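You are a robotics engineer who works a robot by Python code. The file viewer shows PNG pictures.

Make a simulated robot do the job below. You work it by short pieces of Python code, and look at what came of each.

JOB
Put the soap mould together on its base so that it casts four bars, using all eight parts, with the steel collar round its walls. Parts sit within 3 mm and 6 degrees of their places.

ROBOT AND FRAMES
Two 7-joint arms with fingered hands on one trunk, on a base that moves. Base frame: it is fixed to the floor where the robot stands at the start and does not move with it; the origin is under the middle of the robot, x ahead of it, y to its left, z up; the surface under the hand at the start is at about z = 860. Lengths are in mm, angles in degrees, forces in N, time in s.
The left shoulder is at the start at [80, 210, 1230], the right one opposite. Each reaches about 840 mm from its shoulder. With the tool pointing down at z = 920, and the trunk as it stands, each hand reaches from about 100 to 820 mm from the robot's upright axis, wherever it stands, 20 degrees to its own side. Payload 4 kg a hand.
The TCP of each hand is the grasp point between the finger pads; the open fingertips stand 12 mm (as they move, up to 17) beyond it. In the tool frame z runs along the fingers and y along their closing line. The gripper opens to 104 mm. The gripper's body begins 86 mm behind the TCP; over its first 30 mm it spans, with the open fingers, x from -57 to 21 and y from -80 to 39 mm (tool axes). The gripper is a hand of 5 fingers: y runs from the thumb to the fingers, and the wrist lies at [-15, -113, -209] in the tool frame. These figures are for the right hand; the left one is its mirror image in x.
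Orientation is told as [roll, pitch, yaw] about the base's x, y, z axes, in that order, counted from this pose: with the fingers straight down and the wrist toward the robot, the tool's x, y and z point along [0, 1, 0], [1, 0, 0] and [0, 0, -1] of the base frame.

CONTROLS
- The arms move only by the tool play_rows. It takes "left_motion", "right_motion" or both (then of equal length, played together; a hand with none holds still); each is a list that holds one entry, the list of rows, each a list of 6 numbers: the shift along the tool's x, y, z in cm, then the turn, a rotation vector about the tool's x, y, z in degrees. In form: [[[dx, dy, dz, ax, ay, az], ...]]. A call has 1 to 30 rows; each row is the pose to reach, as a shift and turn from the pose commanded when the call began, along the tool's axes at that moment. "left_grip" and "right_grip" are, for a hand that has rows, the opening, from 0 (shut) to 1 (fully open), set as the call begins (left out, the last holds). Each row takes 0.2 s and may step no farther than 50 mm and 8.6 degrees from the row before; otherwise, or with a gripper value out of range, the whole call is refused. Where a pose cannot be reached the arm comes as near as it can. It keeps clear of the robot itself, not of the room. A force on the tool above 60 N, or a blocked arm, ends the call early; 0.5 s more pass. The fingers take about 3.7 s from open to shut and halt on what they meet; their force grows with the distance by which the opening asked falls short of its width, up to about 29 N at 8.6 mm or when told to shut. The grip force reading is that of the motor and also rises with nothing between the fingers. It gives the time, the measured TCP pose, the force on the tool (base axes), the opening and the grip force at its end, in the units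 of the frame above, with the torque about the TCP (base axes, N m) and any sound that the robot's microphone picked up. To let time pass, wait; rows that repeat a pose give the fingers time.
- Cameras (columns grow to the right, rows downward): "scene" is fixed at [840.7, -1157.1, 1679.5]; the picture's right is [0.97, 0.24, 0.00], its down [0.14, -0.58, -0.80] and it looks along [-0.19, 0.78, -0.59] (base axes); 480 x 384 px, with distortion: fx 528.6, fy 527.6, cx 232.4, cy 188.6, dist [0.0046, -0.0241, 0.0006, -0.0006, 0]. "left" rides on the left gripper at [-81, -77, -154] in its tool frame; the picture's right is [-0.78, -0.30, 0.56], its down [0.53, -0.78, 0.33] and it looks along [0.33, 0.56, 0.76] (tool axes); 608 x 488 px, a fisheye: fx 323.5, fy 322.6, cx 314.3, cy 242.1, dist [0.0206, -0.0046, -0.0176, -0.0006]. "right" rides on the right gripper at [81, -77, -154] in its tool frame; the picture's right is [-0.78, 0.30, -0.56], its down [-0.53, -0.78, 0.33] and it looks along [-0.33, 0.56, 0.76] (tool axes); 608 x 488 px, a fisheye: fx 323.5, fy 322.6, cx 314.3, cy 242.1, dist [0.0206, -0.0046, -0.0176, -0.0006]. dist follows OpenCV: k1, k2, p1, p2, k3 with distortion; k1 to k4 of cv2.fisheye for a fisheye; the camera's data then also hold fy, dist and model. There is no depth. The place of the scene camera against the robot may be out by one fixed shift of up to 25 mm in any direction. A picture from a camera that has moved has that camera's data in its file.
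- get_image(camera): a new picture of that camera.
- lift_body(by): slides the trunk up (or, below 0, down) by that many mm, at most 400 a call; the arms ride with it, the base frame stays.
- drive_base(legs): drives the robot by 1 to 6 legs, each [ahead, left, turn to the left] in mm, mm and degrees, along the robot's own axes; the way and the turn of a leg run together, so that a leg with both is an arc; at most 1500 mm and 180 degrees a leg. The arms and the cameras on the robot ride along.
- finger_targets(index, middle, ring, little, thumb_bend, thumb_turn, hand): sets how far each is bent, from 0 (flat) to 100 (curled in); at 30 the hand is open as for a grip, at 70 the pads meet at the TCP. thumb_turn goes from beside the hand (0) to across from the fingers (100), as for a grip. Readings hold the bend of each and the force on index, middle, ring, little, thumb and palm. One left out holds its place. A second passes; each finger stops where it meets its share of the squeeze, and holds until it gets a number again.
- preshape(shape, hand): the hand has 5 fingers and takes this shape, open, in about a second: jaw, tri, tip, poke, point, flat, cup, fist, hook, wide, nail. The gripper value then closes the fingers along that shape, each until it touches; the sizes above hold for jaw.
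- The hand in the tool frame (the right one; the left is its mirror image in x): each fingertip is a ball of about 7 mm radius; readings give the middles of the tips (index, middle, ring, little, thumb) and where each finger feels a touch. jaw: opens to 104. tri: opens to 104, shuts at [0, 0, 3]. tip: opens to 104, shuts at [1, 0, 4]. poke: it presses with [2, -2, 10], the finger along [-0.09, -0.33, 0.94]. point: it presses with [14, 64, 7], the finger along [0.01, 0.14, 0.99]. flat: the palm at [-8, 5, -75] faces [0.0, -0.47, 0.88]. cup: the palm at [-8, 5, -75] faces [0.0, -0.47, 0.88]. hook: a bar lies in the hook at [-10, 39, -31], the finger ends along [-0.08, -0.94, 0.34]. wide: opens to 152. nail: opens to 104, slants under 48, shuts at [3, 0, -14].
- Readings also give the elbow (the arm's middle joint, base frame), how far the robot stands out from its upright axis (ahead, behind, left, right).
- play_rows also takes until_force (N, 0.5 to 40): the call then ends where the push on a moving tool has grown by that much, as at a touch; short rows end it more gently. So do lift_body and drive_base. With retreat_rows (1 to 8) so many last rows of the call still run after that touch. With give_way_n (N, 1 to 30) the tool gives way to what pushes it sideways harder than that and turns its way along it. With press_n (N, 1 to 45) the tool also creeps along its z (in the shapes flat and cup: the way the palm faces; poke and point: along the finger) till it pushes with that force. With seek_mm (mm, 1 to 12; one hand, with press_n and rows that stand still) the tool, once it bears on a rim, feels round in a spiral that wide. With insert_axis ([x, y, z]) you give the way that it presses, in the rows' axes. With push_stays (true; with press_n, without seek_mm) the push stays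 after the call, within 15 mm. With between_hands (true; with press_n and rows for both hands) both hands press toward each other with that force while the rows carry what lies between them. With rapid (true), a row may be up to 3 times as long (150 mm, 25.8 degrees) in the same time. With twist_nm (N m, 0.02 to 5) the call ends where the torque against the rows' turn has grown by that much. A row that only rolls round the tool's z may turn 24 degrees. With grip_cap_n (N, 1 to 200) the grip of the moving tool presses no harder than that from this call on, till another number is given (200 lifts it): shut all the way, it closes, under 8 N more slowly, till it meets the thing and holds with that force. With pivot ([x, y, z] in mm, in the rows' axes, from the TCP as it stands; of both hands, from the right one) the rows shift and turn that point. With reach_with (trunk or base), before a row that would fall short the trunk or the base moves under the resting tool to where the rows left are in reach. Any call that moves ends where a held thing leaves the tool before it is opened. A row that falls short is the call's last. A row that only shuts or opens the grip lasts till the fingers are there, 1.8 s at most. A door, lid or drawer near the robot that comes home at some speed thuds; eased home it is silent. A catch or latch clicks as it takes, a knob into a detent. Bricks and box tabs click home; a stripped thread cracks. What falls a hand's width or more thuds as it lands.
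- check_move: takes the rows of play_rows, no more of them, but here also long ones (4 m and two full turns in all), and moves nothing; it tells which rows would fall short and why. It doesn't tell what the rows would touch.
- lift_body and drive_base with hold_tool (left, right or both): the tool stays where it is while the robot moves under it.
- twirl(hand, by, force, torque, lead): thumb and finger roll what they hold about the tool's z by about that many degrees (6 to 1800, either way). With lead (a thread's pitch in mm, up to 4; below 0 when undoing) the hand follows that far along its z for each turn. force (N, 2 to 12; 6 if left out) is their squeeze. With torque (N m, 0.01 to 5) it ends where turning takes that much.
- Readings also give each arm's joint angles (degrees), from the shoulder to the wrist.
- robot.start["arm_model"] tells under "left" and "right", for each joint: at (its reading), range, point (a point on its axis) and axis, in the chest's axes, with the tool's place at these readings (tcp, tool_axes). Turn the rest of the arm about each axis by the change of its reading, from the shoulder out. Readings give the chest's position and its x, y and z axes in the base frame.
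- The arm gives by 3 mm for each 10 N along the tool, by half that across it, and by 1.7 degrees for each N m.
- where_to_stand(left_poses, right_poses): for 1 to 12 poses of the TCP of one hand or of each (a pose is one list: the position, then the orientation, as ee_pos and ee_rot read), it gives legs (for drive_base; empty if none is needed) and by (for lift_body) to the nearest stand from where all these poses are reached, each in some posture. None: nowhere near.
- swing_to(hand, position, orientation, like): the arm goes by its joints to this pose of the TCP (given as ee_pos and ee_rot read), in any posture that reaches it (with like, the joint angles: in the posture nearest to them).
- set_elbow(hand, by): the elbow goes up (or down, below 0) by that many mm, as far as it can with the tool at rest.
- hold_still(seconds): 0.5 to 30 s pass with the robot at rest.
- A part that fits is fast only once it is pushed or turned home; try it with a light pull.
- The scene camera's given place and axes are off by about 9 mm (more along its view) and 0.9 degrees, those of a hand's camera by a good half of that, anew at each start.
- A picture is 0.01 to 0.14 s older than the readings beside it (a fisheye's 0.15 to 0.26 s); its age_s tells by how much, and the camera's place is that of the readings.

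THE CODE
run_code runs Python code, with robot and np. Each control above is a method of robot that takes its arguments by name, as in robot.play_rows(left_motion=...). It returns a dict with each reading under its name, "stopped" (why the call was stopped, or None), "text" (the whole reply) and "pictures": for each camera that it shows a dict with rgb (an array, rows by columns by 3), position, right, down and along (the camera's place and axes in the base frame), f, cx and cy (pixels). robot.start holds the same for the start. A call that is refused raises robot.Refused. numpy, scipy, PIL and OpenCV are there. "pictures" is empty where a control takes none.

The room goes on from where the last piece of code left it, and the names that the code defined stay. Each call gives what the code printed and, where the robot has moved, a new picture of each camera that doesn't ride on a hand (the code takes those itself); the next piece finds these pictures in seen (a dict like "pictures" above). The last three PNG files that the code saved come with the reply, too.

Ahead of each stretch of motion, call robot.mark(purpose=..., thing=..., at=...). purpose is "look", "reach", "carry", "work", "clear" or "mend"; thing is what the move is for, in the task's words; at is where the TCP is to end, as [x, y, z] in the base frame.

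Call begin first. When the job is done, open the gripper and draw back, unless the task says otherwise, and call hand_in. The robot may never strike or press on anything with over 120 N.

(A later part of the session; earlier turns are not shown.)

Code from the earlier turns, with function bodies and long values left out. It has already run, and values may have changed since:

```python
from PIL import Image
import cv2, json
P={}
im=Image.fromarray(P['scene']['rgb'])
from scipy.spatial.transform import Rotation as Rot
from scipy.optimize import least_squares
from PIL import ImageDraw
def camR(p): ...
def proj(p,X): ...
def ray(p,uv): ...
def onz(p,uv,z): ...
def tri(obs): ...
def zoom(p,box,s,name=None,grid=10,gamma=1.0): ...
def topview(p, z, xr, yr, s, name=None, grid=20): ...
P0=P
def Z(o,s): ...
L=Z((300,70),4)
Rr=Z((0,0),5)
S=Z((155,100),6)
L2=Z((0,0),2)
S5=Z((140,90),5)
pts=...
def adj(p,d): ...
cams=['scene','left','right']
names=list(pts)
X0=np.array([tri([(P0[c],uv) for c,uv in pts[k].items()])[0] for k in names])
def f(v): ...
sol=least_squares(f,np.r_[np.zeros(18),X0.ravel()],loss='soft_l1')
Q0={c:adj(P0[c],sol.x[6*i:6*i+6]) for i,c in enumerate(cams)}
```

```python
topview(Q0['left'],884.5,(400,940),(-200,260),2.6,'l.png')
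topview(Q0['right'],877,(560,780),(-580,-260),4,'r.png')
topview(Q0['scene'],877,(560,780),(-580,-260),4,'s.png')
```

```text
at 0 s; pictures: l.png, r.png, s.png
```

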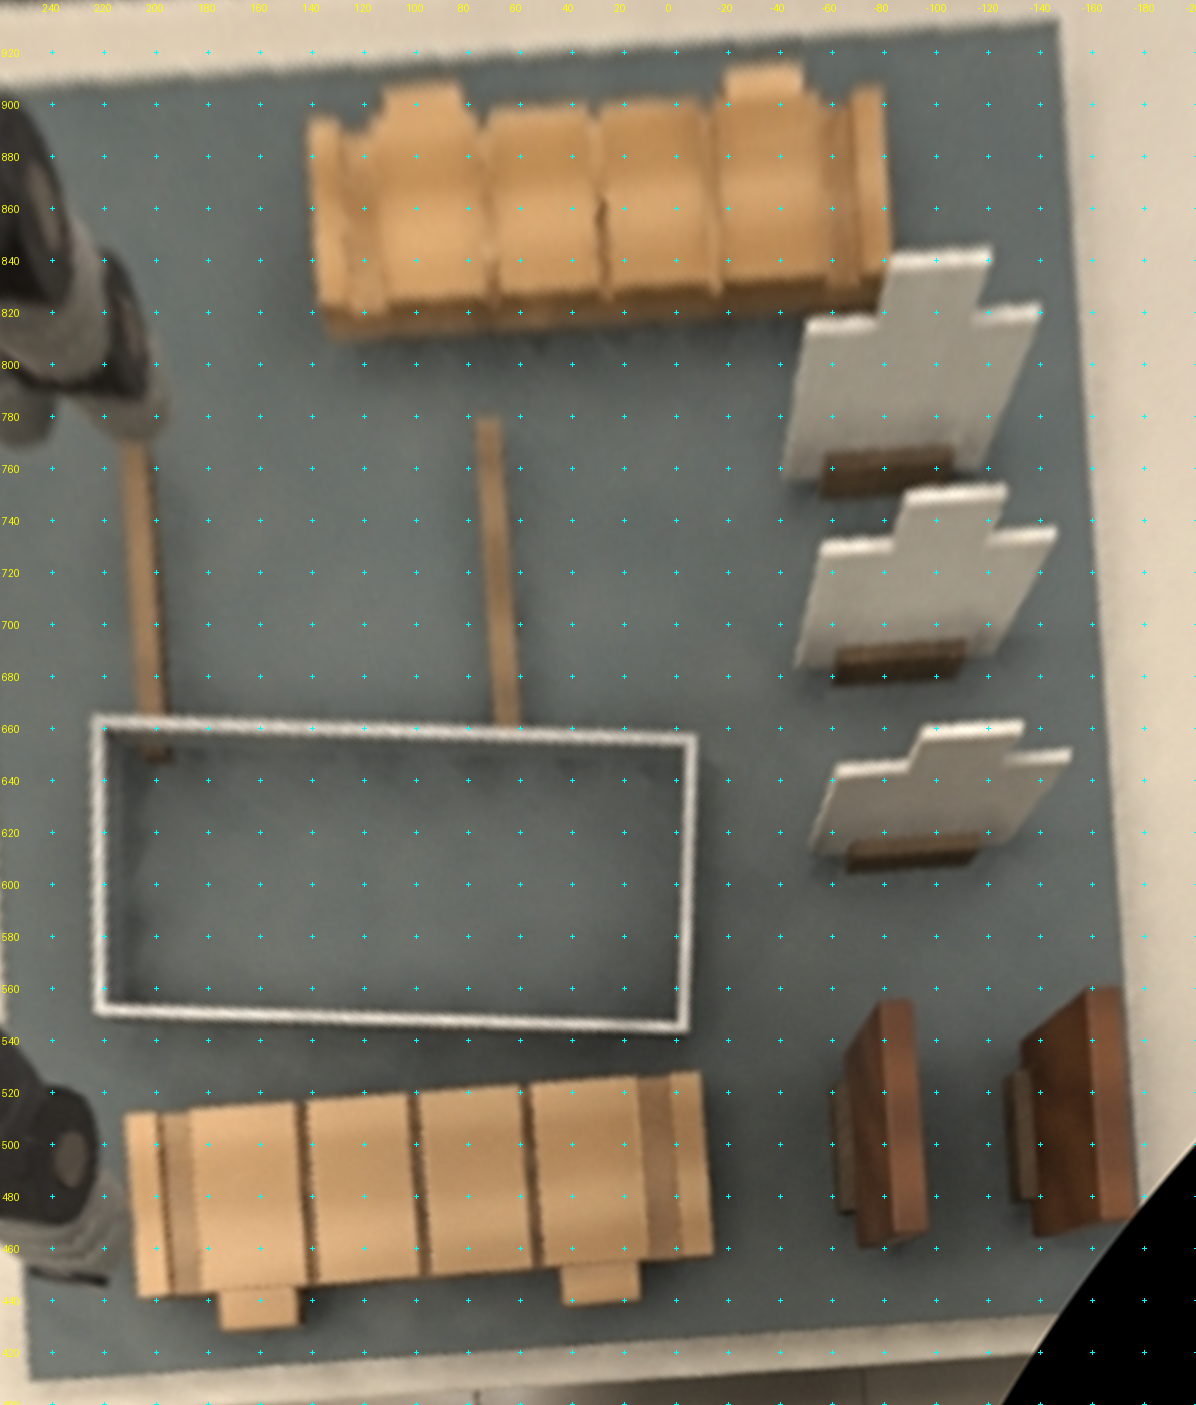

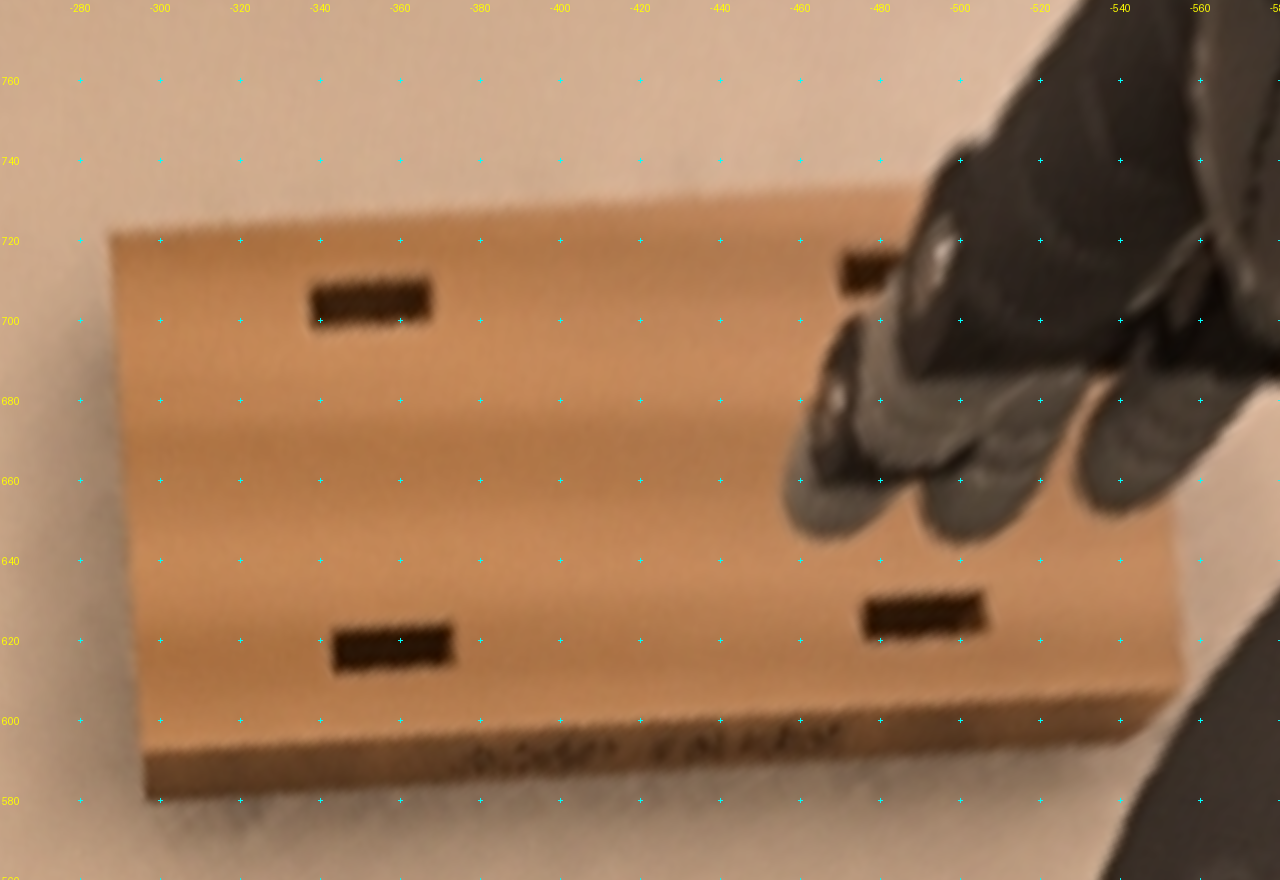

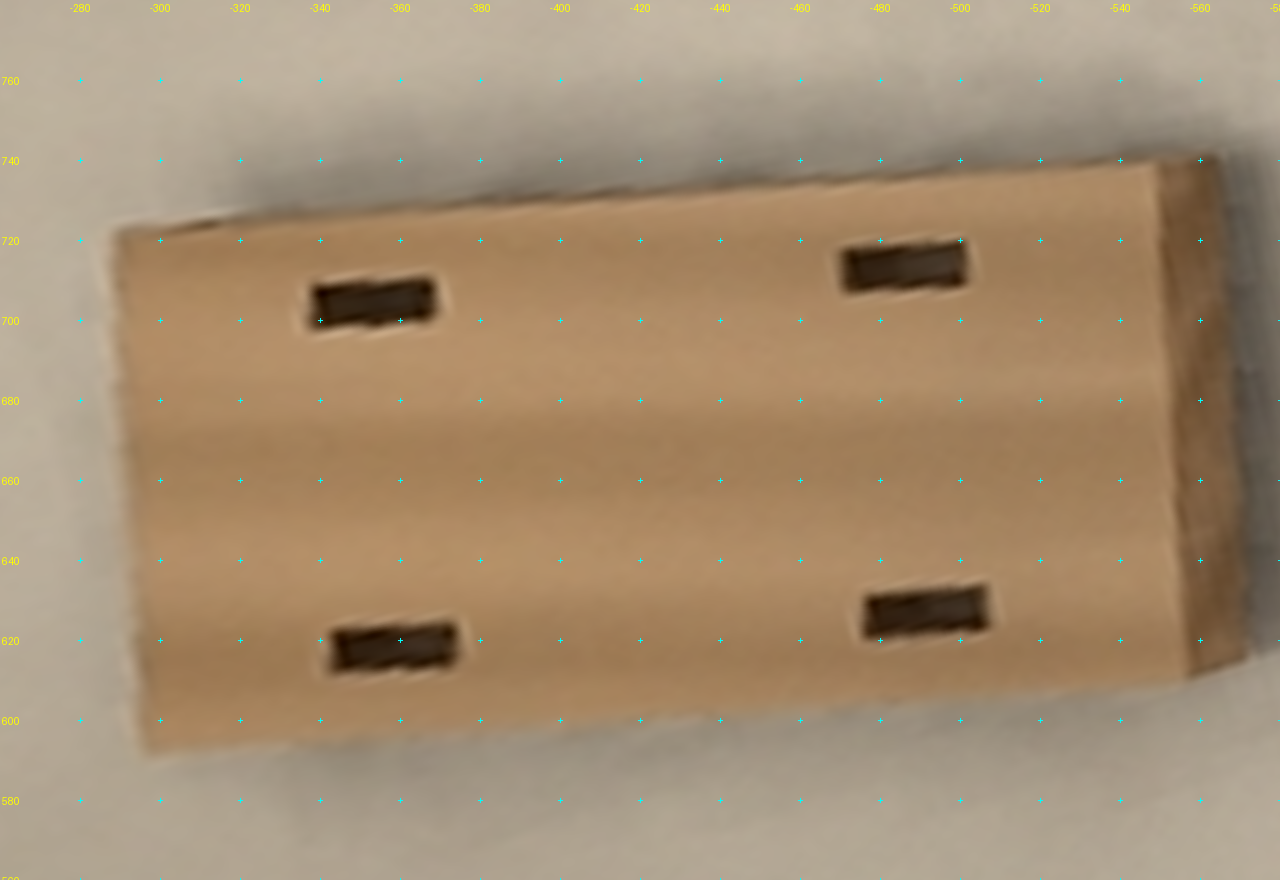

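```python
for uv in [L2(668,918),L2(900,826),L2(1210,615)]: print('table edge',onz(Q0['left'],uv,857))
for uv in [L2(100,535),L2(400,700),L2(745,820),L2(820,320)]: print('table edge',onz(Q0['right'],uv,857))
print(tri([(Q0['left'],L2(1125,778)),(Q0['right'],L2(138,822))]))
print(tri([(Q0['left'],L2(1008,843)),(Q0['right'],L2(85,718))]))
print(tri([(Q0['left'],L2(1125,778)),(Q0['right'],L2(85,718))]))
zoom(P0['scene'],(0,0,240,384),4,'s.png',20,0.7)
zoom(P0['right'],(0,200,450,488),3,'r.png',20,0.7)
zoom(P0['scene'],(315,135,370,205),16,'l.png',10,0.8)
```

```text
table edge [391.7  314.03 857.  ]
table edge [398.85 115.26 857.  ]
table edge [ 413.28 -137.39  857.  ]
table edge [ 417.37 -197.26  857.  ]
table edge [ 428.96 -388.26  857.  ]
table edge [ 448.52 -655.31  857.  ]
table edge [ 998.57 -622.68  857.  ]
(array([  85.59, -178.11, -443.94]), [array([8.4, 8.3]), array([  1. , -13.8])])
(array([  -24.34,   300.3 , -1782.09]), [array([-0.2, -3.5]), array([-2.4,  2.3])])
(array([244.45, -99.51, 156.66]), [array([0., 0.]), array([ 0., -0.])])
at 0 s; pictures: s.png, r.png, l.png
```

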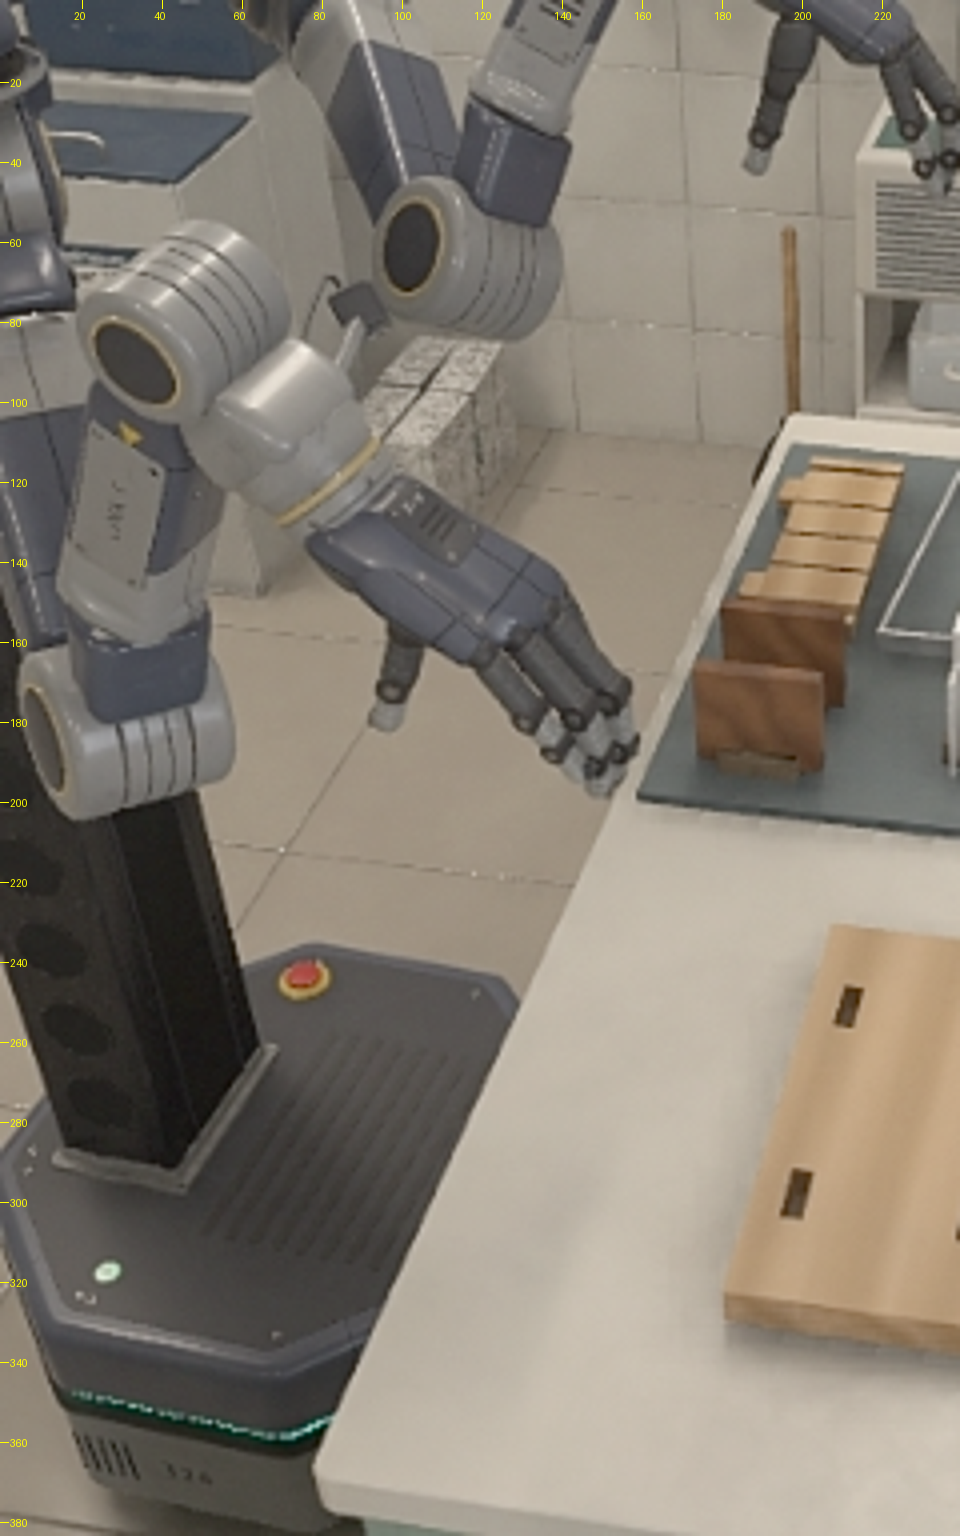

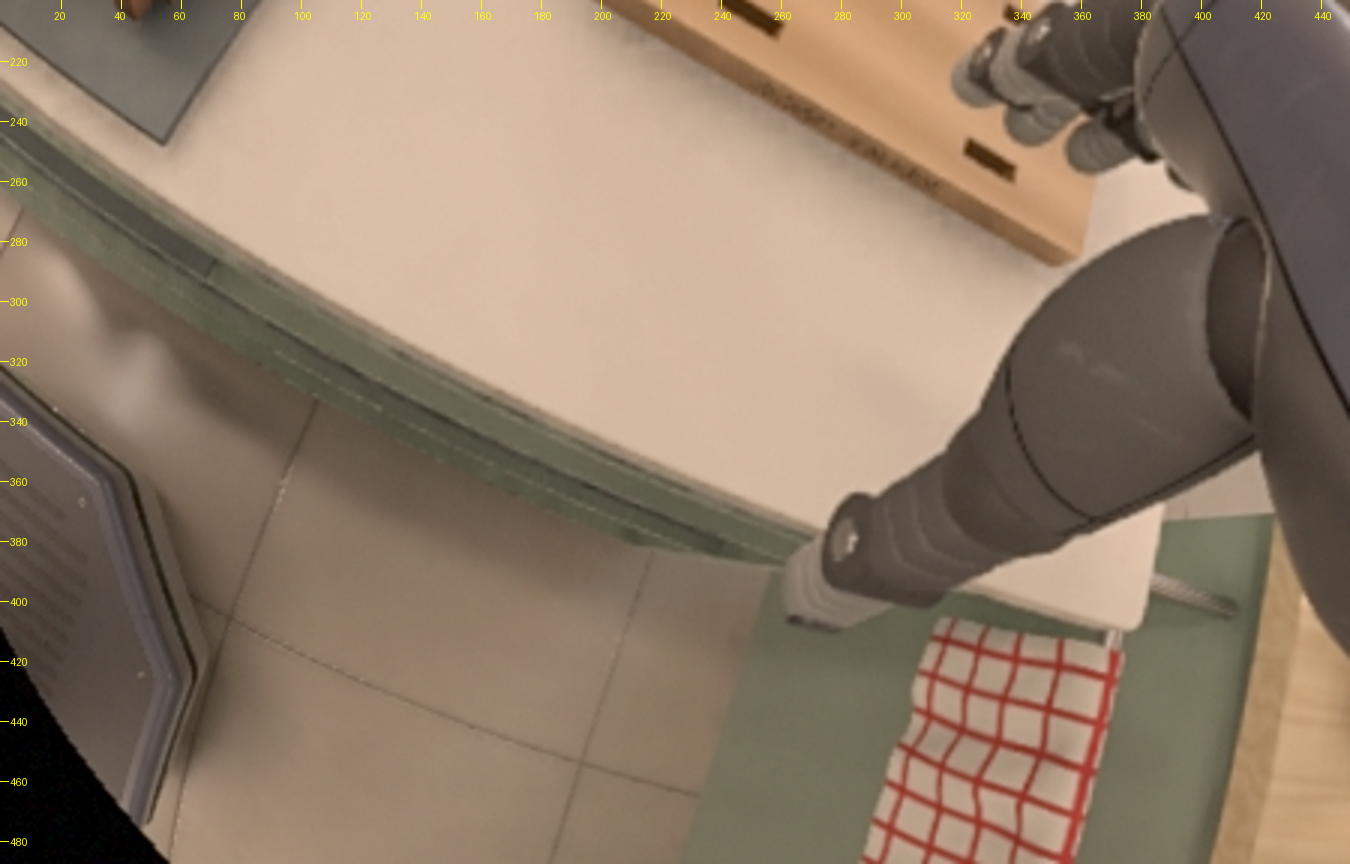

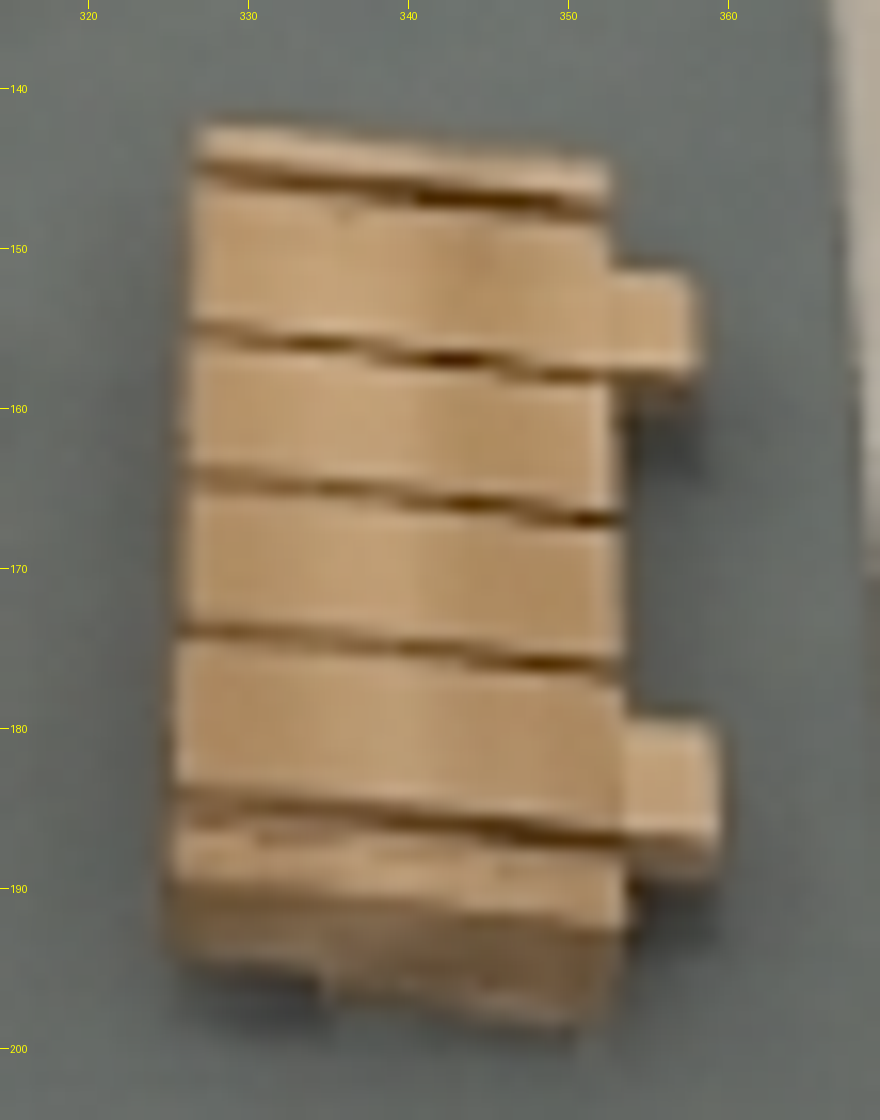

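```python
R3=Z((0,200),3)
for uv in [R3(640,545),R3(320,400),R3(20,205)]: print(onz(Q0['right'],uv,0),onz(Q0['right'],uv,100))
for uv in [R3(770,572),R3(680,860)]: print('cab right',onz(Q0['right'],uv,0))
print(tri([(Q0['left'],L2(1125,778)),(Q0['right'],R3(127,472))]))
for uv in [R3(128,472),R3(196,670),R3(152,488)]: print('robot',onz(Q0['right'],uv,300),onz(Q0['right'],uv,200))
R0=np.array([[0,1,0],[1,0,0],[0,0,-1.]]).T
def rpy2R(r): return Rot.from_euler('xyz',r,degrees=True).as_matrix()@R0
def R2rpy(R): return Rot.from_matrix(R@R0.T).as_euler('xyz',degrees=True)
print(rpy2R([0,-90,0]))
lp=[[474,135,882,0,0,4],[861,63,882,0,0,4]]
rp=[[505,-145,925,0,0,94],[501,-76,925,0,0,94],[771,-84,948,0,0,4],[604,109,875,0,0,0],[671,-514,935,0,0,94],[660,-330,1030,0,0,94],[709,-420,940,0,0,4]]
print(robot.where_to_stand(left_poses=lp,right_poses=rp)['text'])
print(robot.where_to_stand(left_poses=lp)['text'])
print(robot.where_to_stand(right_poses=rp)['text'])
```

```text
[ 468.6  -661.29    0.  ] [ 460.94 -632.81  100.  ]
[ 437.02 -232.56    0.  ] [ 431.94 -239.16  100.  ]
[408.2  226.87   0.  ] [405.48 182.67 100.  ]
cab right [ 507.26 -838.97    0.  ]
cab right [  90.67 -866.84    0.  ]
(array([248.06, -98.71, 167.66]), [array([-0.2, -0.5]), array([-0.3,  0.5])])
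robot [ 266.19 -126.73  300.  ] [ 254.39 -106.5   200.  ]
robot [ 140.64 -253.1   300.  ] [ 115.22 -246.59  200.  ]
robot [ 267.17 -152.97  300.  ] [ 255.47 -135.59  200.  ]
[[ 0.  0.  1.]
 [ 1.  0.  0.]
 [ 0.  1. -0.]]
legs: None
by: None
legs: [[75.0, 0.0, 0.0], [0.0, 0.0, -60.0]]
by: 0.0
legs: [[75.0, -150.0, 0.0], [0.0, 0.0, 30.0]]
by: 0.0
at 0 s; pictures: scene
```

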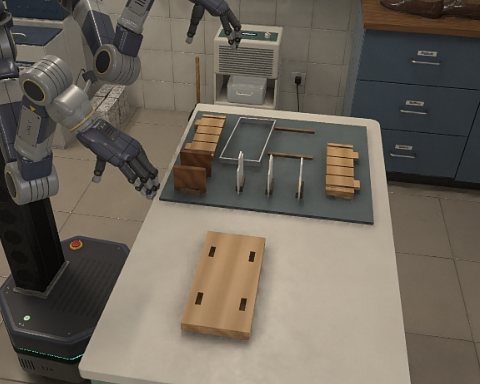

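```python
AM=robot.start['arm_model']
def fk(h,q,cp,cR):
    m=AM[h];R=np.eye(3);t=np.zeros(3);ps=[];ax=[]
    for i in range(7):
        p=np.array(m['point'][i]);a=np.array(m['axis'][i]);a=a/np.linalg.norm(a)
        ps.append(cp+cR@(R@p+t));ax.append(cR@R@a)
        Ri=Rot.from_rotvec(a*np.radians(q[i]-m['at'][i])).as_matrix()
        t=t+R@(p-Ri@p);R=R@Ri
    return cp+cR@(R@np.array(m['tcp'])+t),cR@R@np.array(m['tool_axes']).T,np.array(ps),np.array(ax)
def ik(h,p,R,q0,cp,cR,wmid=0.0,n=60):
    q=np.array(q0,float);rg=np.array(AM[h]['range'])
    for it in range(n):
        P_,R_,ps,ax=fk(h,q,cp,cR)
        e=np.r_[(p-P_),200*Rot.from_matrix(R@R_.T).as_rotvec()]
        J=np.vstack([np.cross(ax,P_-ps).T,200*ax.T])
        act=np.ones(7)
        for k in range(3):
            Ja=J*act;Jp=Ja.T@np.linalg.inv(Ja@Ja.T+25*np.eye(6))
            u=(q-rg.mean(1))/(np.ptp(rg,axis=1)/2)
            dq=Jp@e-(np.eye(7)-Jp@Ja)@(wmid*u**7*act)
            hit=((q>=rg[:,1]-1e-6)&(dq>0))|((q<=rg[:,0]+1e-6)&(dq<0))
            if not hit.any(): break
            act[hit]=0
        dq=np.degrees(dq);m=np.abs(dq).max()
        if m>12:dq*=12/m
        q=np.clip(q+dq,rg[:,0],rg[:,1])
        if m<0.05:break
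    return q,np.linalg.norm(e),ps
for stand in [(100,-150,3.8,1230),(100,-180,3.8,1200),(100,-150,-5,1200)]:
    cp=np.array([stand[0]+5,stand[1],stand[3]]);cR=Rot.from_euler('z',stand[2],degrees=True).as_matrix()
    print(stand)
    for h,ll in [('left',lp+[[861,63,882,0,-8,4],[660,-130,1130,0,-90,4],[660,-130,1130,0,0,4]]),('right',rp+[[671,-514,935,0,0,-86],[660,-180,1150,0,0,4],[640,-180,1130,0,-90,4]])]:
        for ps_ in ll:
            q,e,ps=ik(h,np.array(ps_[:3],float),rpy2R(ps_[3:]),AM[h]['at'],cp,cR,0.05)
            print(h,ps_,q.round(0),round(e,1),'elb',ps[3].round(0),'d',np.linalg.norm(ps[5]-ps[1]).round(0))
```

```text
(100, -150, 3.8, 1230)
left [474, 135, 882, 0, 0, 4] [-59. -18.  66. 123.  17. -78.   1.] 0.0 elb [ 96. 137. 947.] d 249.0
left [861, 63, 882, 0, 0, 4] [ -6.  73.  40.   8. -40. -43.   1.] 0.0 elb [ 450.   42. 1129.] d 595.0
left [861, 63, 882, 0, -8, 4] [-13.  64.  43.  28. -33. -40.  -8.] 0.0 elb [ 424.    9. 1084.] d 573.0
left [660, -130, 1130, 0, -90, 4] [ -48.   14.   12.   88. -137.  -41.  118.] 0.0 elb [205.  24. 935.] d 405.0
left [660, -130, 1130, 0, 0, 4] [-56.  74.  41.  79. -55. -94.  -2.] 0.0 elb [ 332. -166. 1132.] d 437.0
right [505, -145, 925, 0, 0, 94] [ 25.  33. -50.  99.  59. -95. -46.] 0.0 elb [ 335. -422.  973.] d 359.0
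right [501, -76, 925, 0, 0, 94] [ 12.  37. -50.  94.  56. -88. -39.] 0.0 elb [ 363. -394.  985.] d 380.0
right [771, -84, 948, 0, 0, 4] [-12.  60. -30.  49.   6. -73.  35.] 0.0 elb [ 441. -294. 1068.] d 530.0
right [604, 109, 875, 0, 0, 0] [-41.  59. -38.  38.  -3. -77.  71.] 0.0 elb [ 382. -186. 1064.] d 555.0
right [671, -514, 935, 0, 0, 94] [  40.   70.  -34.   26.   67. -107. -109.] 0.0 elb [ 412. -526. 1114.] d 575.0
right [660, -330, 1030, 0, 0, 94] [  36.   69.  -46.   61.   85. -104.  -70.] 0.0 elb [ 421. -510. 1108.] d 496.0
right [709, -420, 940, 0, 0, 4] [ 30.  38. -20.  84.  18. -83.  -6.] 0.0 elb [ 346. -435.  984.] d 419.0
right [671, -514, 935, 0, 0, -86] [  14.   43.   -7.   72.  -33. -106.   69.] 0.0 elb [ 385. -390. 1000.] d 463.0
right [660, -180, 1150, 0, 0, 4] [  18.   84.  -55.   88.   47. -104.   51.] 0.0 elb [ 480. -440. 1187.] d 404.0
right [640, -180, 1130, 0, -90, 4] [ 78. -31. -80. 101. -35.  32.   5.] 0.0 elb [ 135. -206.  975.] d 350.0
(100, -180, 3.8, 1200)
left [474, 135, 882, 0, 0, 4] [-55.  10.  85. 124.   9. -93. -30.] 0.0 elb [186. -18. 905.] d 245.0
left [861, 63, 882, 0, 0, 4] [ -5.  74.  42.  14. -37. -48.  -5.] 0.0 elb [ 451.   15. 1103.] d 590.0
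left [861, 63, 882, 0, -8, 4] [-12.  65.  44.  32. -30. -45. -13.] 0.1 elb [ 430.  -14. 1062.] d 566.0
left [660, -130, 1130, 0, -90, 4] [ -47.   13.   16.   95. -135.  -33.  116.] 0.0 elb [202.  -3. 904.] d 375.0
left [660, -130, 1130, 0, 0, 4] [-54.  79.  43.  80. -58. -96.  -8.] 0.0 elb [ 344. -197. 1129.] d 433.0
right [505, -145, 925, 0, 0, 94] [ 20.  41. -51.  98.  62. -93. -38.] 0.0 elb [ 371. -450.  966.] d 361.0
right [501, -76, 925, 0, 0, 94] [  7.  45. -51.  92.  59. -87. -32.] 0.0 elb [ 396. -411.  978.] d 387.0
right [771, -84, 948, 0, 0, 4] [-16.  66. -30.  44.   7. -75.  37.] 0.0 elb [ 450. -302. 1063.] d 541.0
right [604, 109, 875, 0, 0, 0] [-46.  67. -36.  28.  -1. -76.  71.] 0.0 elb [ 379. -185. 1068.] d 573.0
right [671, -514, 935, 0, 0, 94] [  41.   70.  -39.   36.   74. -108. -100.] 0.0 elb [ 407. -561. 1082.] d 557.0
right [660, -330, 1030, 0, 0, 94] [  33.   72.  -46.   62.   87. -104.  -64.] 0.0 elb [ 435. -531. 1094.] d 492.0
right [709, -420, 940, 0, 0, 4] [ 27.  41. -21.  87.  17. -88.  -1.] 0.0 elb [ 362. -461.  963.] d 409.0
right [671, -514, 935, 0, 0, -86] [   8.   46.   -3.   74.  -37. -110.   68.] 0.0 elb [ 397. -399.  978.] d 457.0
right [660, -180, 1150, 0, 0, 4] [  14.   93.  -59.   82.   54. -103.   55.] 0.0 elb [ 488. -453. 1204.] d 426.0
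right [640, -180, 1130, 0, -90, 4] [  16.   11.  -55.  102. -117.  -40.  106.] 0.0 elb [ 237. -409.  904.] d 346.0
(100, -150, -5, 1200)
left [474, 135, 882, 0, 0, 4] [-66.  23. 112. 131.   3. -94. -43.] 0.0 elb [223. -69. 927.] d 212.0
left [861, 63, 882, 0, 0, 4] [ -7.  66.  46.  36. -34. -56. -12.] 0.0 elb [ 459.  -14. 1064.] d 558.0
left [861, 63, 882, 0, -8, 4] [-11.  59.  48.  47. -28. -51. -17.] 0.1 elb [ 437.  -31. 1036.] d 534.0
left [660, -130, 1130, 0, -90, 4] [ -51.   11.   22.   99. -132.  -37.  110.] 0.0 elb [215.  19. 902.] d 360.0
left [660, -130, 1130, 0, 0, 4] [-53.  79.  45.  86. -64. -96.  -9.] 0.0 elb [ 344. -201. 1131.] d 413.0
right [505, -145, 925, 0, 0, 94] [ 14.  45. -52.  93.  67. -92. -43.] 0.0 elb [ 351. -446.  980.] d 386.0
right [501, -76, 925, 0, 0, 94] [  2.  48. -51.  87.  64. -86. -36.] 0.0 elb [ 375. -406.  991.] d 407.0
right [771, -84, 948, 0, 0, 4] [-23.  70. -32.  35.  10. -69.  34.] 0.0 elb [ 430. -287. 1084.] d 560.0
right [604, 109, 875, 0, 0, 0] [-51.  68. -39.  26.   2. -73.  68.] 0.0 elb [ 361. -177. 1073.] d 575.0
right [671, -514, 935, 0, 0, 94] [  24.   80.  -30.   10.   63. -105. -113.] 0.0 elb [ 415. -514. 1132.] d 594.0
right [660, -330, 1030, 0, 0, 94] [  21.   76.  -44.   50.   85. -105.  -72.] 0.0 elb [ 417. -500. 1112.] d 527.0
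right [709, -420, 940, 0, 0, 4] [ 20.  47. -23.  77.  21. -83.  -2.] 0.1 elb [ 347. -457.  982.] d 443.0
right [671, -514, 935, 0, 0, -86] [   4.   52.   -9.   63.  -31. -107.   71.] 0.0 elb [ 384. -404. 1000.] d 489.0
right [660, -180, 1150, 0, 0, 4] [   5.   90.  -55.   77.   49. -101.   47.] 0.0 elb [ 456. -432. 1188.] d 446.0
right [640, -180, 1130, 0, -90, 4] [  10.   15.  -53.   99. -116.  -38.  111.] 0.0 elb [ 224. -397.  908.] d 361.0
at 0 s; pictures: none, as the robot has not moved
```

```python
from scipy.interpolate import PchipInterpolator, CubicSpline, BSpline
ST={'r':robot.start}
def upd(r): ST['r']=r; return r
def pose(h,r=None):
    r=r or ST['r']; return np.array(r[h+'_ee_pos'],float),rpy2R(r[h+'_ee_rot'])
def show(r=None,hs=('left','right')):
    r=r or ST['r']; print('t',r['time'],'stopped',r['stopped'],'chest',r['chest position'],'base',r['robot x, y, heading'])
    for h in hs:
        print(h,'pos',r[h+'_ee_pos'],'rot',r[h+'_ee_rot'],'F',r[h+'_wrist_force'],'T',r[h+'_torque'],'w',r[h+'_gripper_width'],'gf',r[h+'_finger_force'])
        print('   ff',r[h+'_finger forces'],'tips',np.array(r[h+'_fingertips']).tolist(),'q',r[h+'_joint angles'],'elb',r[h+'_elbow'])
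    known=set(robot.start.keys())
    for k in r:
        if k not in known: print('  +',k,r[k])
def curve(h,wps):
    # B-spline (corner-rounding) through control poses; first = present pose
    p0,Rc=pose(h)
    C=[np.zeros(6)]
    for p,R in wps:
        R=rpy2R(R) if np.shape(R)==(3,) else R
        C.append(np.r_[Rc.T@(np.array(p,float)-p0),np.degrees(Rot.from_matrix(Rc.T@R).as_rotvec())])
    C=np.array(C);k=min(2,len(C)-1);n=len(C)
    kn=np.r_[np.zeros(k),np.linspace(0,1,n-k+1),np.ones(k)]
    return BSpline(kn,C,k)(np.linspace(0,1,600))
def prof(n):
    # trapezoid with soft ends
    a=min(3.0,n/2.5); t=np.arange(n)+.5
    v=np.sin(np.pi/2*np.clip(np.minimum(t,n-t)/a,0,1)); s=np.cumsum(v); return s/s[-1]
def plan(left=None,right=None,v=40,w=7,nmin=2):
    cs={h:curve(h,wp) for h,wp in (('left',left),('right',right)) if wp is not None};Ls={}
    for h,c in cs.items():
        d=np.diff(c,axis=0);Ls[h]=np.r_[0,np.cumsum(np.maximum(np.linalg.norm(d[:,:3],axis=1)/v,np.linalg.norm(d[:,3:],axis=1)/w)+1e-9)]
    T=max(l[-1] for l in Ls.values());n=nmin
    while np.diff(np.r_[0,prof(n)]).max()*T>1 and n<30:n+=1
    out={}
    for h,c in cs.items():
        rows=np.array([np.interp(prof(n)*Ls[h][-1],Ls[h],c[:,j]) for j in range(6)]).T
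        rows[:,:3]/=10; out[h+'_motion']=[rows.round(4).tolist()]
    return out
def go(left=None,right=None,v=40,w=7,nmin=2,**kw):
    return upd(robot.play_rows(**plan(left,right,v,w,nmin),**kw))
def chk(left=None,right=None,v=40,w=7):
    pl=plan(left,right,v,w);print('rows',[len(x[0]) for x in pl.values()],robot.check_move(**pl)['text'])
PICS={}
def snap(name,cam):
    r=robot.get_image(camera=cam);p=dict(r['pictures'][cam]);p['cam']=cam
    rr=r if 'left_ee_pos' in r else ST['r']
    p['r']={k:v for k,v in rr.items() if k not in('pictures','arm_model')};PICS[name]=p;return p
for c in P0:
    p=dict(P0[c]);p['cam']=c;p['r']={k:v for k,v in robot.start.items() if k not in('pictures','arm_model')};PICS[c[0]+'0']=p
wp=[([482,133,965],[0,0,4.1])]
chk(left=wp)
robot.mark(purpose='reach',thing='near side wall of the mould',at=[482,133,882])
go(left=wp,left_grip=88/104);show(hs=['left'])
p=snap('l1','left');zoom(p,(0,0,608,488),2,'l.png',50)
```

```text
rows [8] every row is in reach
left fingertips at the last pose, as now bent (base frame): [[540.0, 133.0, 962.0], [539.0, 150.0, 961.0], [539.0, 167.0, 965.0], [535.0, 182.0, 984.0], [422.0, 130.0, 963.0]]
t 2.7 stopped None chest [1.1, -1.6, 1230.2] base [-4.1, 2.0, -0.1]
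left pos [483.6, 135.1, 966.0] rot [-0.1, 0.0, 4.0] F [0.1, 1.1, 0.5] T [-0.01, 0.0, 0.01] w 86.3 gf 0.1
   ff [0.1, 0.1, 0.0, 0.0, 0.1, 0.1] tips [[-5.5, 50.6, 3.9], [11.2, 51.4, 3.6], [26.4, 52.3, -0.2], [42.0, 50.6, -15.4], [-0.6, -51.9, 3.7]] q [-61.8, 40.1, 63.2, 112.6, -32.4, -88.9, -15.7] elb [149.7, 34.3, 995.3]
  + left joints allow a turn about the tool's z of [60.0, -180.0]
at 3 s; pictures: scene, l.png
```

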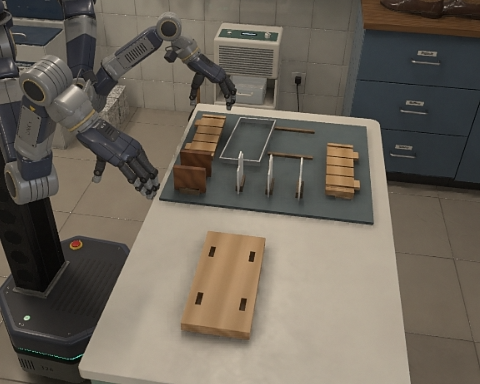

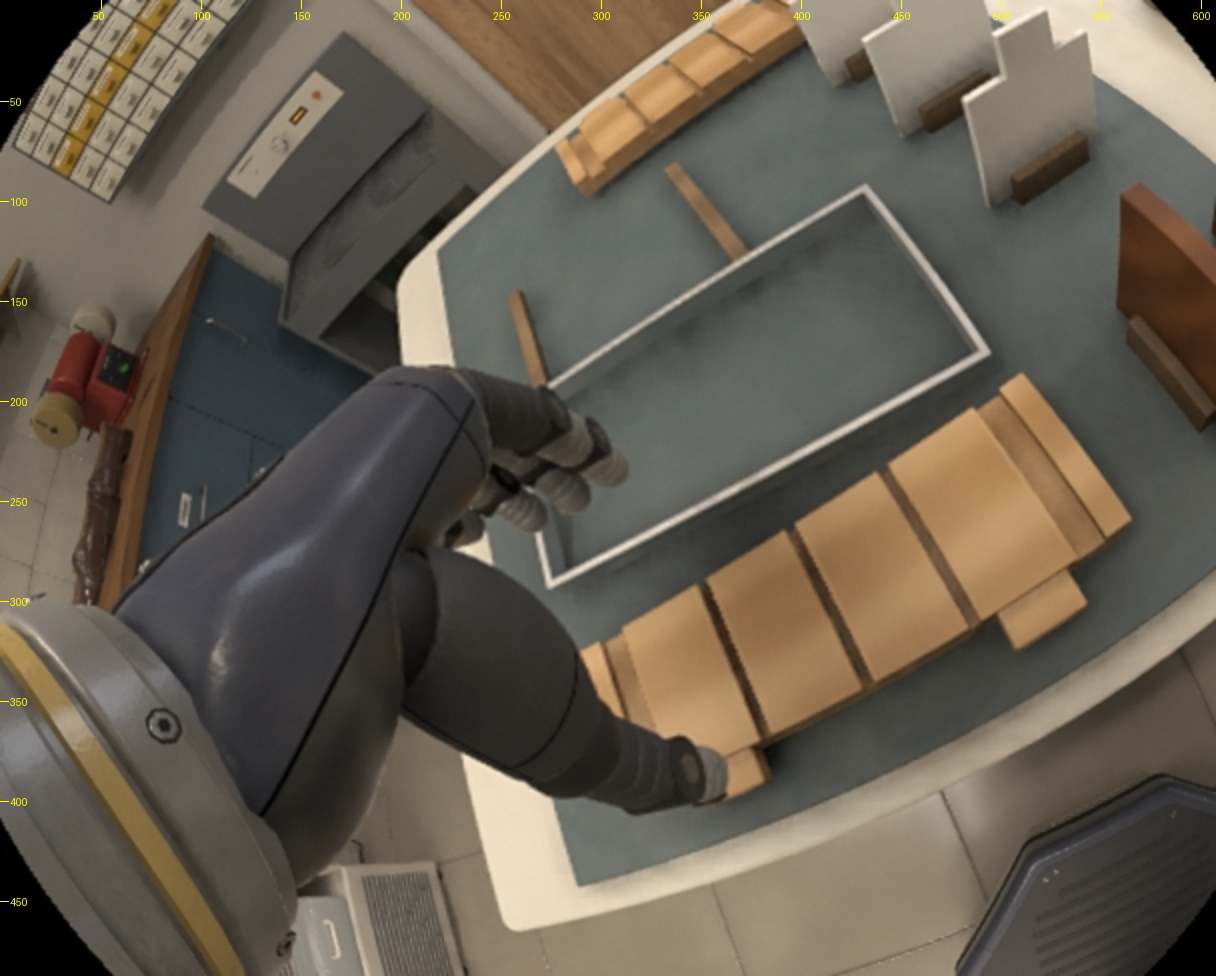

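```python
from scipy.spatial import cKDTree
from scipy.ndimage import map_coordinates
SH=dict(L=221.,H=70.,T=16.,gd=5.,ld=4.,hl=45.,t0=3.,tt=10.,tl=15.,ty=66.3,tw=30.,ge=93.,gew=12.,gs=44.,gw=5.,
        bL=261.,bW=131.,bH=18.,mx=43.2,mw=11.5,ml=31.5,eW=78.5,eT=10.,eH=70.,dW=78.5,dT=4.,dH=69.,dtw=30.,dth=22.,cL=230.,cW=112.,cT=4.,cH=16.)
def boxes(kind,s):
    B=[]
    if kind=='wall':
        L_=s['L']/2;B.append([-s['T'],-L_,0,-s['gd'],L_,s['H']]);B.append([-s['T']-s['ld'],-L_,0,-s['T'],L_,s['hl']])
        e=[-L_]
        for c,w in [(-s['ge'],s['gew']),(-s['gs'],s['gw']),(0,s['gw']),(s['gs'],s['gw']),(s['ge'],s['gew'])]: e+=[c-w/2,c+w/2]
        e.append(L_)
        for i in range(6):B.append([-s['gd'],e[2*i],0,0,e[2*i+1],s['H']])
        for g in(-1,1):B.append([-s['t0']-s['tt'],g*s['ty']-s['tw']/2,-s['tl'],-s['t0'],g*s['ty']+s['tw']/2,0])
    if kind=='base':
        xs=[-s['bW']/2,-s['mx']-s['mw']/2,-s['mx']+s['mw']/2,s['mx']-s['mw']/2,s['mx']+s['mw']/2,s['bW']/2];l=s['bL']/2
        ys=[-l,-s['ty']-s['ml']/2,-s['ty']+s['ml']/2,s['ty']-s['ml']/2,s['ty']+s['ml']/2,l]
        for i in range(5):
            for (a,b) in ([(-l,l)] if i%2==0 else [(ys[0],ys[1]),(ys[2],ys[3]),(ys[4],ys[5])]):B.append([xs[i],a,-s['bH'],xs[i+1],b,0])
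    if kind=='end':B.append([-s['eW']/2,-s['eT']/2,0,s['eW']/2,s['eT']/2,s['eH']])
    if kind=='div':
        B.append([-s['dW']/2,-s['dT']/2,0,s['dW']/2,s['dT']/2,s['dH']]);B.append([-s['dtw']/2,-s['dT']/2,s['dH'],s['dtw']/2,s['dT']/2,s['dH']+s['dth']])
    if kind=='col':
        a,b,t,h=s['cW']/2,s['cL']/2,s['cT'],s['cH']
        B+=[[-a,-b,-h,-a+t,b,0],[a-t,-b,-h,a,b,0],[-a+t,-b,-h,a-t,-b+t,0],[-a+t,b-t,-h,a-t,b,0]]
    return np.array(B,float)
def inside(B,X): return ((X[:,None,:]>B[None,:,:3])&(X[:,None,:]<B[None,:,3:])).all(2).any(1)
_SC={}
def samples(kind,step=2.5):
    if kind in _SC:return _SC[kind]
    B=boxes(kind,SH);out=[]
    for bi,b in enumerate(B):
        for ax in range(3):
            o=[i for i in range(3) if i!=ax];n=max(1,int((b[3+ax]-b[ax])/step))
            for u in(0,1):
                for v in(0,1):
                    F=np.zeros((n,3));F[:,ax]=(np.arange(n)+.5)/n;F[:,o[0]]=u;F[:,o[1]]=v
                    X=b[:3]+F*(b[3:]-b[:3]);c=0
                    for du in(-.05,.05):
                        for dv in(-.05,.05):
                            d=np.zeros(3);d[o[0]]=du;d[o[1]]=dv;d[ax]=.013;c=c+inside(B,X+d)
                    for f_ in F[c%2==1]:out.append([bi,ax,*f_])
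    _SC[kind]=np.array(out);return _SC[kind]
def spts(kind,s,sm):
    B=boxes(kind,s)[sm[:,0].astype(int)];return B[:,:3]+sm[:,2:]*(B[:,3:]-B[:,:3])
def T4(p,R):
    T=np.eye(4);T[:3,:3]=R;T[:3,3]=p;return T
def dT(d): return T4(d[:3],Rot.from_rotvec(np.radians(d[3:6])).as_matrix())
def Rz(a): return Rot.from_euler('z',a,degrees=True).as_matrix()
def Ry(a): return Rot.from_euler('y',a,degrees=True).as_matrix()
def Rx(a): return Rot.from_euler('x',a,degrees=True).as_matrix()
def ap(T,X): return np.asarray(X,float)@T[:3,:3].T+T[:3,3]
inv=np.linalg.inv
def camT(p): return T4(p['position'],camR(p).T)
def withT(p,T):
    q=dict(p);q['position']=T[:3,3];q['right'],q['down'],q['along']=T[:3,:3].T;return q
MO={c:np.zeros(6) for c in cams}   # mount corrections in camera frame
for c in cams:
    D=inv(camT(P0[c]))@camT(Q0[c]);MO[c]=np.r_[D[:3,3],np.degrees(Rot.from_matrix(D[:3,:3]).as_rotvec())]
PN={}  # per-picture pose noise in tool frame
def toolT(name,h): return T4(*pose(h,PICS[name]['r']))
def cam(name,mo=None,pn=None):
    p=PICS[name];c=p['cam'];T=camT(p)@dT(MO[c] if mo is None else mo)
    if c!='scene':
        n=PN.get(name,np.zeros(6)) if pn is None else pn;Tt=toolT(name,c);T=Tt@dT(n)@inv(Tt)@T
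    return withT(p,T)
OB={}  # name -> dict(kind,T,hand)
def objT(o,name,T=None,pn=None):
    ob=OB[o];T=ob['T'] if T is None else T;h=ob.get('hand')
    if not h:return T
    Tt=toolT(name,h)
    if PICS[name]['cam']==h:Tt=Tt@dT(PN.get(name,np.zeros(6)) if pn is None else pn)
    return Tt@T
def visible(X,C,occ):
    vis=np.ones(len(X),bool)
    for kind,T in occ:
        Ti=inv(T);x=ap(Ti,X);d=ap(Ti,C)-x;d[np.abs(d)<1e-9]=1e-9
        x=x+d/np.linalg.norm(d,axis=1,keepdims=True)*0.15
        for b in boxes(kind,SH):
            t1=(b[:3]+.002-x)/d;t2=(b[3:]-.002-x)/d
            lo=np.minimum(t1,t2).max(1);hi=np.maximum(t1,t2).min(1)
            vis&=~((hi>np.maximum(lo,0))&(lo<1))
    return vis
MASK={}
def vis_samples(name,objs):
    p=cam(name);occ=[(OB[o]['kind'],objT(o,name)) for o in objs];res={}
    Hh,Ww=p['rgb'].shape[:2]
    for o,(k,T) in zip(objs,occ):
        sm=samples(k);X=ap(T,spts(k,SH,sm));uv=proj(p,X)
        tg=proj(p,X+T[:3,:3].T[sm[:,1].astype(int)])-uv;ln=np.linalg.norm(tg,axis=1);tg=tg/(ln[:,None]+1e-9)
        ok=visible(X,p['position'],occ)&(uv[:,0]>4)&(uv[:,0]<Ww-5)&(uv[:,1]>4)&(uv[:,1]<Hh-5)
        if p['model']=='fisheye':ok&=np.hypot(uv[:,0]-p['cx'],uv[:,1]-p['cy'])<345
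        res[o]=(sm[ok],uv[ok],tg[ok],ln[ok])
    return p,res
def colok(kind,c):
    s=c.sum(-1)+1;wd=(c[...,0]-c[...,2])/s
    if kind in('wall','base'):return (wd>0.15)&(s>120)
    if kind=='end':return (wd>0.15)
    if kind=='div':return (s>260)&(wd<0.15)
    return s>330
def measure(name,objs,use,rad=3,sep=2.5):
    p,res=vis_samples(name,objs);img=p['rgb'].astype(float)
    U=np.vstack([np.vstack([r[1]+r[2]*r[3][:,None]*k for k in(-.8,0,.8)]) for r in res.values()]);tree=cKDTree(U);M=[]
    for o in use:
        if o not in res:continue
        sm,uv,tg,ln=res[o]
        if len(sm)==0:continue
        nr=np.c_[-tg[:,1],tg[:,0]];near=np.full(len(uv),99.)
        for i,nb in enumerate(tree.query_ball_point(uv,2*rad+1)):
            d=U[nb]-uv[i];a=np.abs(d@nr[i]);b=np.abs(d@tg[i]);m=(a>.35)&(b<1.3)
            if m.any():near[i]=a[m].min()
        ts=np.arange(-rad-2,rad+2.01,.25)
        G=uv[:,None,None,:]+ts[None,:,None,None]*nr[:,None,None,:]+np.array([-1,0,1.])[None,None,:,None]*tg[:,None,None,:]
        Gm=G.reshape(len(uv),-1,2).astype(np.float32)
        pr=cv2.remap(img.astype(np.float32),Gm[...,0],Gm[...,1],cv2.INTER_CUBIC).reshape(len(uv),len(ts),3,3).mean(2)
        g=np.zeros(pr.shape[:2]);g[:,3:-3]=np.linalg.norm(pr[:,6:]-pr[:,:-6],axis=2)
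        keep=[];off=[];wt=[]
        for i in range(len(uv)):
            if near[i]<sep:continue
            if name in MASK and MASK[name][int(round(uv[i,1])),int(round(uv[i,0]))]:continue
            r_=min(rad,near[i]/2);gi=g[i]
            pk=np.where((gi[1:-1]>gi[:-2])&(gi[1:-1]>=gi[2:])&(np.abs(ts[1:-1])<=r_))[0]+1
            if len(pk)==0:continue
            j=pk[np.argmax(gi[pk])]
            if gi[j]<14:continue
            if not(colok(OB[o]['kind'],pr[i,max(j-6,0)]) or colok(OB[o]['kind'],pr[i,min(j+6,len(ts)-1)])):continue
            dd=.5*(gi[j-1]-gi[j+1])/(gi[j-1]-2*gi[j]+gi[j+1]-1e-9)
            keep.append(i);off.append(ts[j]+.25*dd);wt.append(min(1,gi[j]/50)*np.sqrt(min(1,ln[i]*2.5/3)))
        if keep:M.append(dict(pic=name,o=o,sm=sm[keep],uv=uv[keep]+nr[keep]*np.array(off)[:,None],nr=nr[keep],w=np.array(wt)))
    return M
def fit(views,free,shape=(),mounts=(),noise=(),rads=(4,2.5,1.5),pri=None,verbose=True,extra=None,sep=2.5):
    # views: {pic:[objects in it]}, free: {obj: prior sigmas(6) in the object's frame}
    S0={k:SH[k] for k in shape};T0={o:OB[o]['T'].copy() for o in free};fo=list(free)
    x=np.r_[np.zeros(6*len(fo)),np.zeros(len(shape)),np.ravel([MO[c] for c in mounts]),np.ravel([PN.get(n,np.zeros(6)) for n in noise])]
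    sg=np.r_[np.ravel([free[o] for o in fo]),[(pri or {}).get(k,1.0) for k in shape],np.ravel([[12]*3+[.7]*3 if c=='scene' else [3]*3+[.35]*3 for c in mounts]),np.ravel([[NS[0]]*3+[NS[1]]*3 for n in noise])]
    def unpack(x):
        i=0;Ts={}
        for o in fo:Ts[o]=T0[o]@dT(x[i:i+6]);i+=6
        s=dict(SH)
        for k in shape:s[k]=S0[k]+x[i];i+=1
        mo={}
        for c in mounts:mo[c]=x[i:i+6];i+=6
        pn={}
        for n in noise:pn[n]=x[i:i+6];i+=6
        return Ts,s,mo,pn
    def resid(x,M):
        Ts,s,mo,pn=unpack(x);cs={n:cam(n,mo.get(PICS[n]['cam']),pn.get(n)) for n in views};r=[]
        for m in M:
            X=ap(objT(m['o'],m['pic'],Ts.get(m['o']),pn.get(m['pic'])),spts(OB[m['o']]['kind'],s,m['sm']))
            r.append(((proj(cs[m['pic']],X)-m['uv'])*m['nr']).sum(1))
        return r,(np.array(extra(Ts,s),float) if extra else np.zeros(0))
    for rad in rads:
        M=sum([measure(n,[o.lstrip('-') for o in ob],[o for o in ob if o[0]!='-'],rad,sep) for n,ob in views.items()],[]);w0=np.concatenate([m['w'] for m in M])
        fl=lambda x:(lambda a:np.r_[np.concatenate(a[0]),a[1]])(resid(x,M))
        r0=fl(x);J=np.array([(fl(x+1e-3*np.eye(len(x))[i])-r0)/1e-3 for i in range(len(x))]).T;N=len(w0);dx=np.zeros(len(x))
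        for it in range(12):
            r=r0+J@dx;cc=max(.4,rad/2*.7**it);w=np.r_[w0**2/(1+(r[:N]/cc)**2)/0.8**2,np.ones(len(r)-N)]
            Hs=J.T@(J*w[:,None])+np.diag(1/sg**2);dx=-np.linalg.solve(Hs,J.T@(w*r0)+x/sg**2)
        x=x+dx;Ts,s,mo,pn=unpack(x)
        for o in fo:OB[o]['T']=Ts[o]
        SH.update(s);MO.update(mo);PN.update(pn)
    sd=np.sqrt(np.diag(inv(Hs)))
    if verbose:
        print(' '.join(f"{m['pic']}/{m['o']}:{len(r)}@{np.median(np.abs(r)):.2f}" for m,r in zip(M,resid(x,M)[0])))
        for i,o in enumerate(fo):print(o,tstr(OB[o]['T']),'d',x[6*i:6*i+6],'sd',sd[6*i:6*i+6])
        i=6*len(fo)
        if shape:print({k:(round(float(SH[k]),2),round(float(sd[i+j]),2)) for j,k in enumerate(shape)})
        i+=len(shape)
        for c in mounts:print('mount',c,MO[c],sd[i:i+6]);i+=6
        for n in noise:print('noise',n,PN[n])
NS=[.5,.1]
def tstr(T):
    import warnings
    with warnings.catch_warnings():
        warnings.simplefilter('ignore');return f"{T[:3,3]} eul{Rot.from_matrix(T[:3,:3]).as_euler('yxz',degrees=True)[[1,0,2]]}"
def overlay(name,objs,fn,box=None,s=None,gamma=1.0):
    p,res=vis_samples(name,objs);U=np.vstack([r[1] for r in res.values()]);Hh,Ww=p['rgb'].shape[:2]
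    if box is None:box=(max(0,int(U[:,0].min())-15),max(0,int(U[:,1].min())-15),min(Ww,int(U[:,0].max())+15),min(Hh,int(U[:,1].max())+15))
    s=s or max(2,int(1250/max(box[2]-box[0],box[3]-box[1])))
    im=zoom(p,box,s,None,20 if s>2 else 50,gamma);d=ImageDraw.Draw(im)
    for (o,r),col in zip(res.items(),['cyan','lime','magenta','red','blue','yellow']*3):
        for u in r[1]:
            X,Y=(u[0]-box[0]+.5)*s,(u[1]-box[1]+.5)*s;d.rectangle([X-1,Y-1,X,Y],fill=col)
    im.save(fn)
OB['w1']=dict(kind='wall',T=T4([449.7,96.5,884.5],Rz(4.1)@np.array([[0,0,1],[0,-1,0],[1,0,0.]]).T))
OB['w2']=dict(kind='wall',T=T4([900,30.5,884.5],Rz(3.5)@np.array([[0,0,1],[0,1,0],[-1,0,0.]]).T))
OB['base']=dict(kind='base',T=T4([666,-421.7,877],Rz(3.8)))
OB['col']=dict(kind='col',T=T4([604,108.8,883.2],Rz(-1.5)@Ry(-3.2)))
OB['e1']=dict(kind='end',T=T4([505.5,-145.3,866.7],Rz(3.7)))
OB['e2']=dict(kind='end',T=T4([500.9,-75.8,867.5],Rz(3.7)))
for k,c in (('d1',[619.8,-93.3]),('d2',[695.2,-88.4]),('d3',[770.5,-83.4])):OB[k]=dict(kind='div',T=T4(c+[866.7],Rz(-86.3)))
ALL=['w1','w2','base','col','e1','e2','d1','d2','d3']
overlay('l1',ALL,'l.png')
```

```text
at 3 s; pictures: l.png
```

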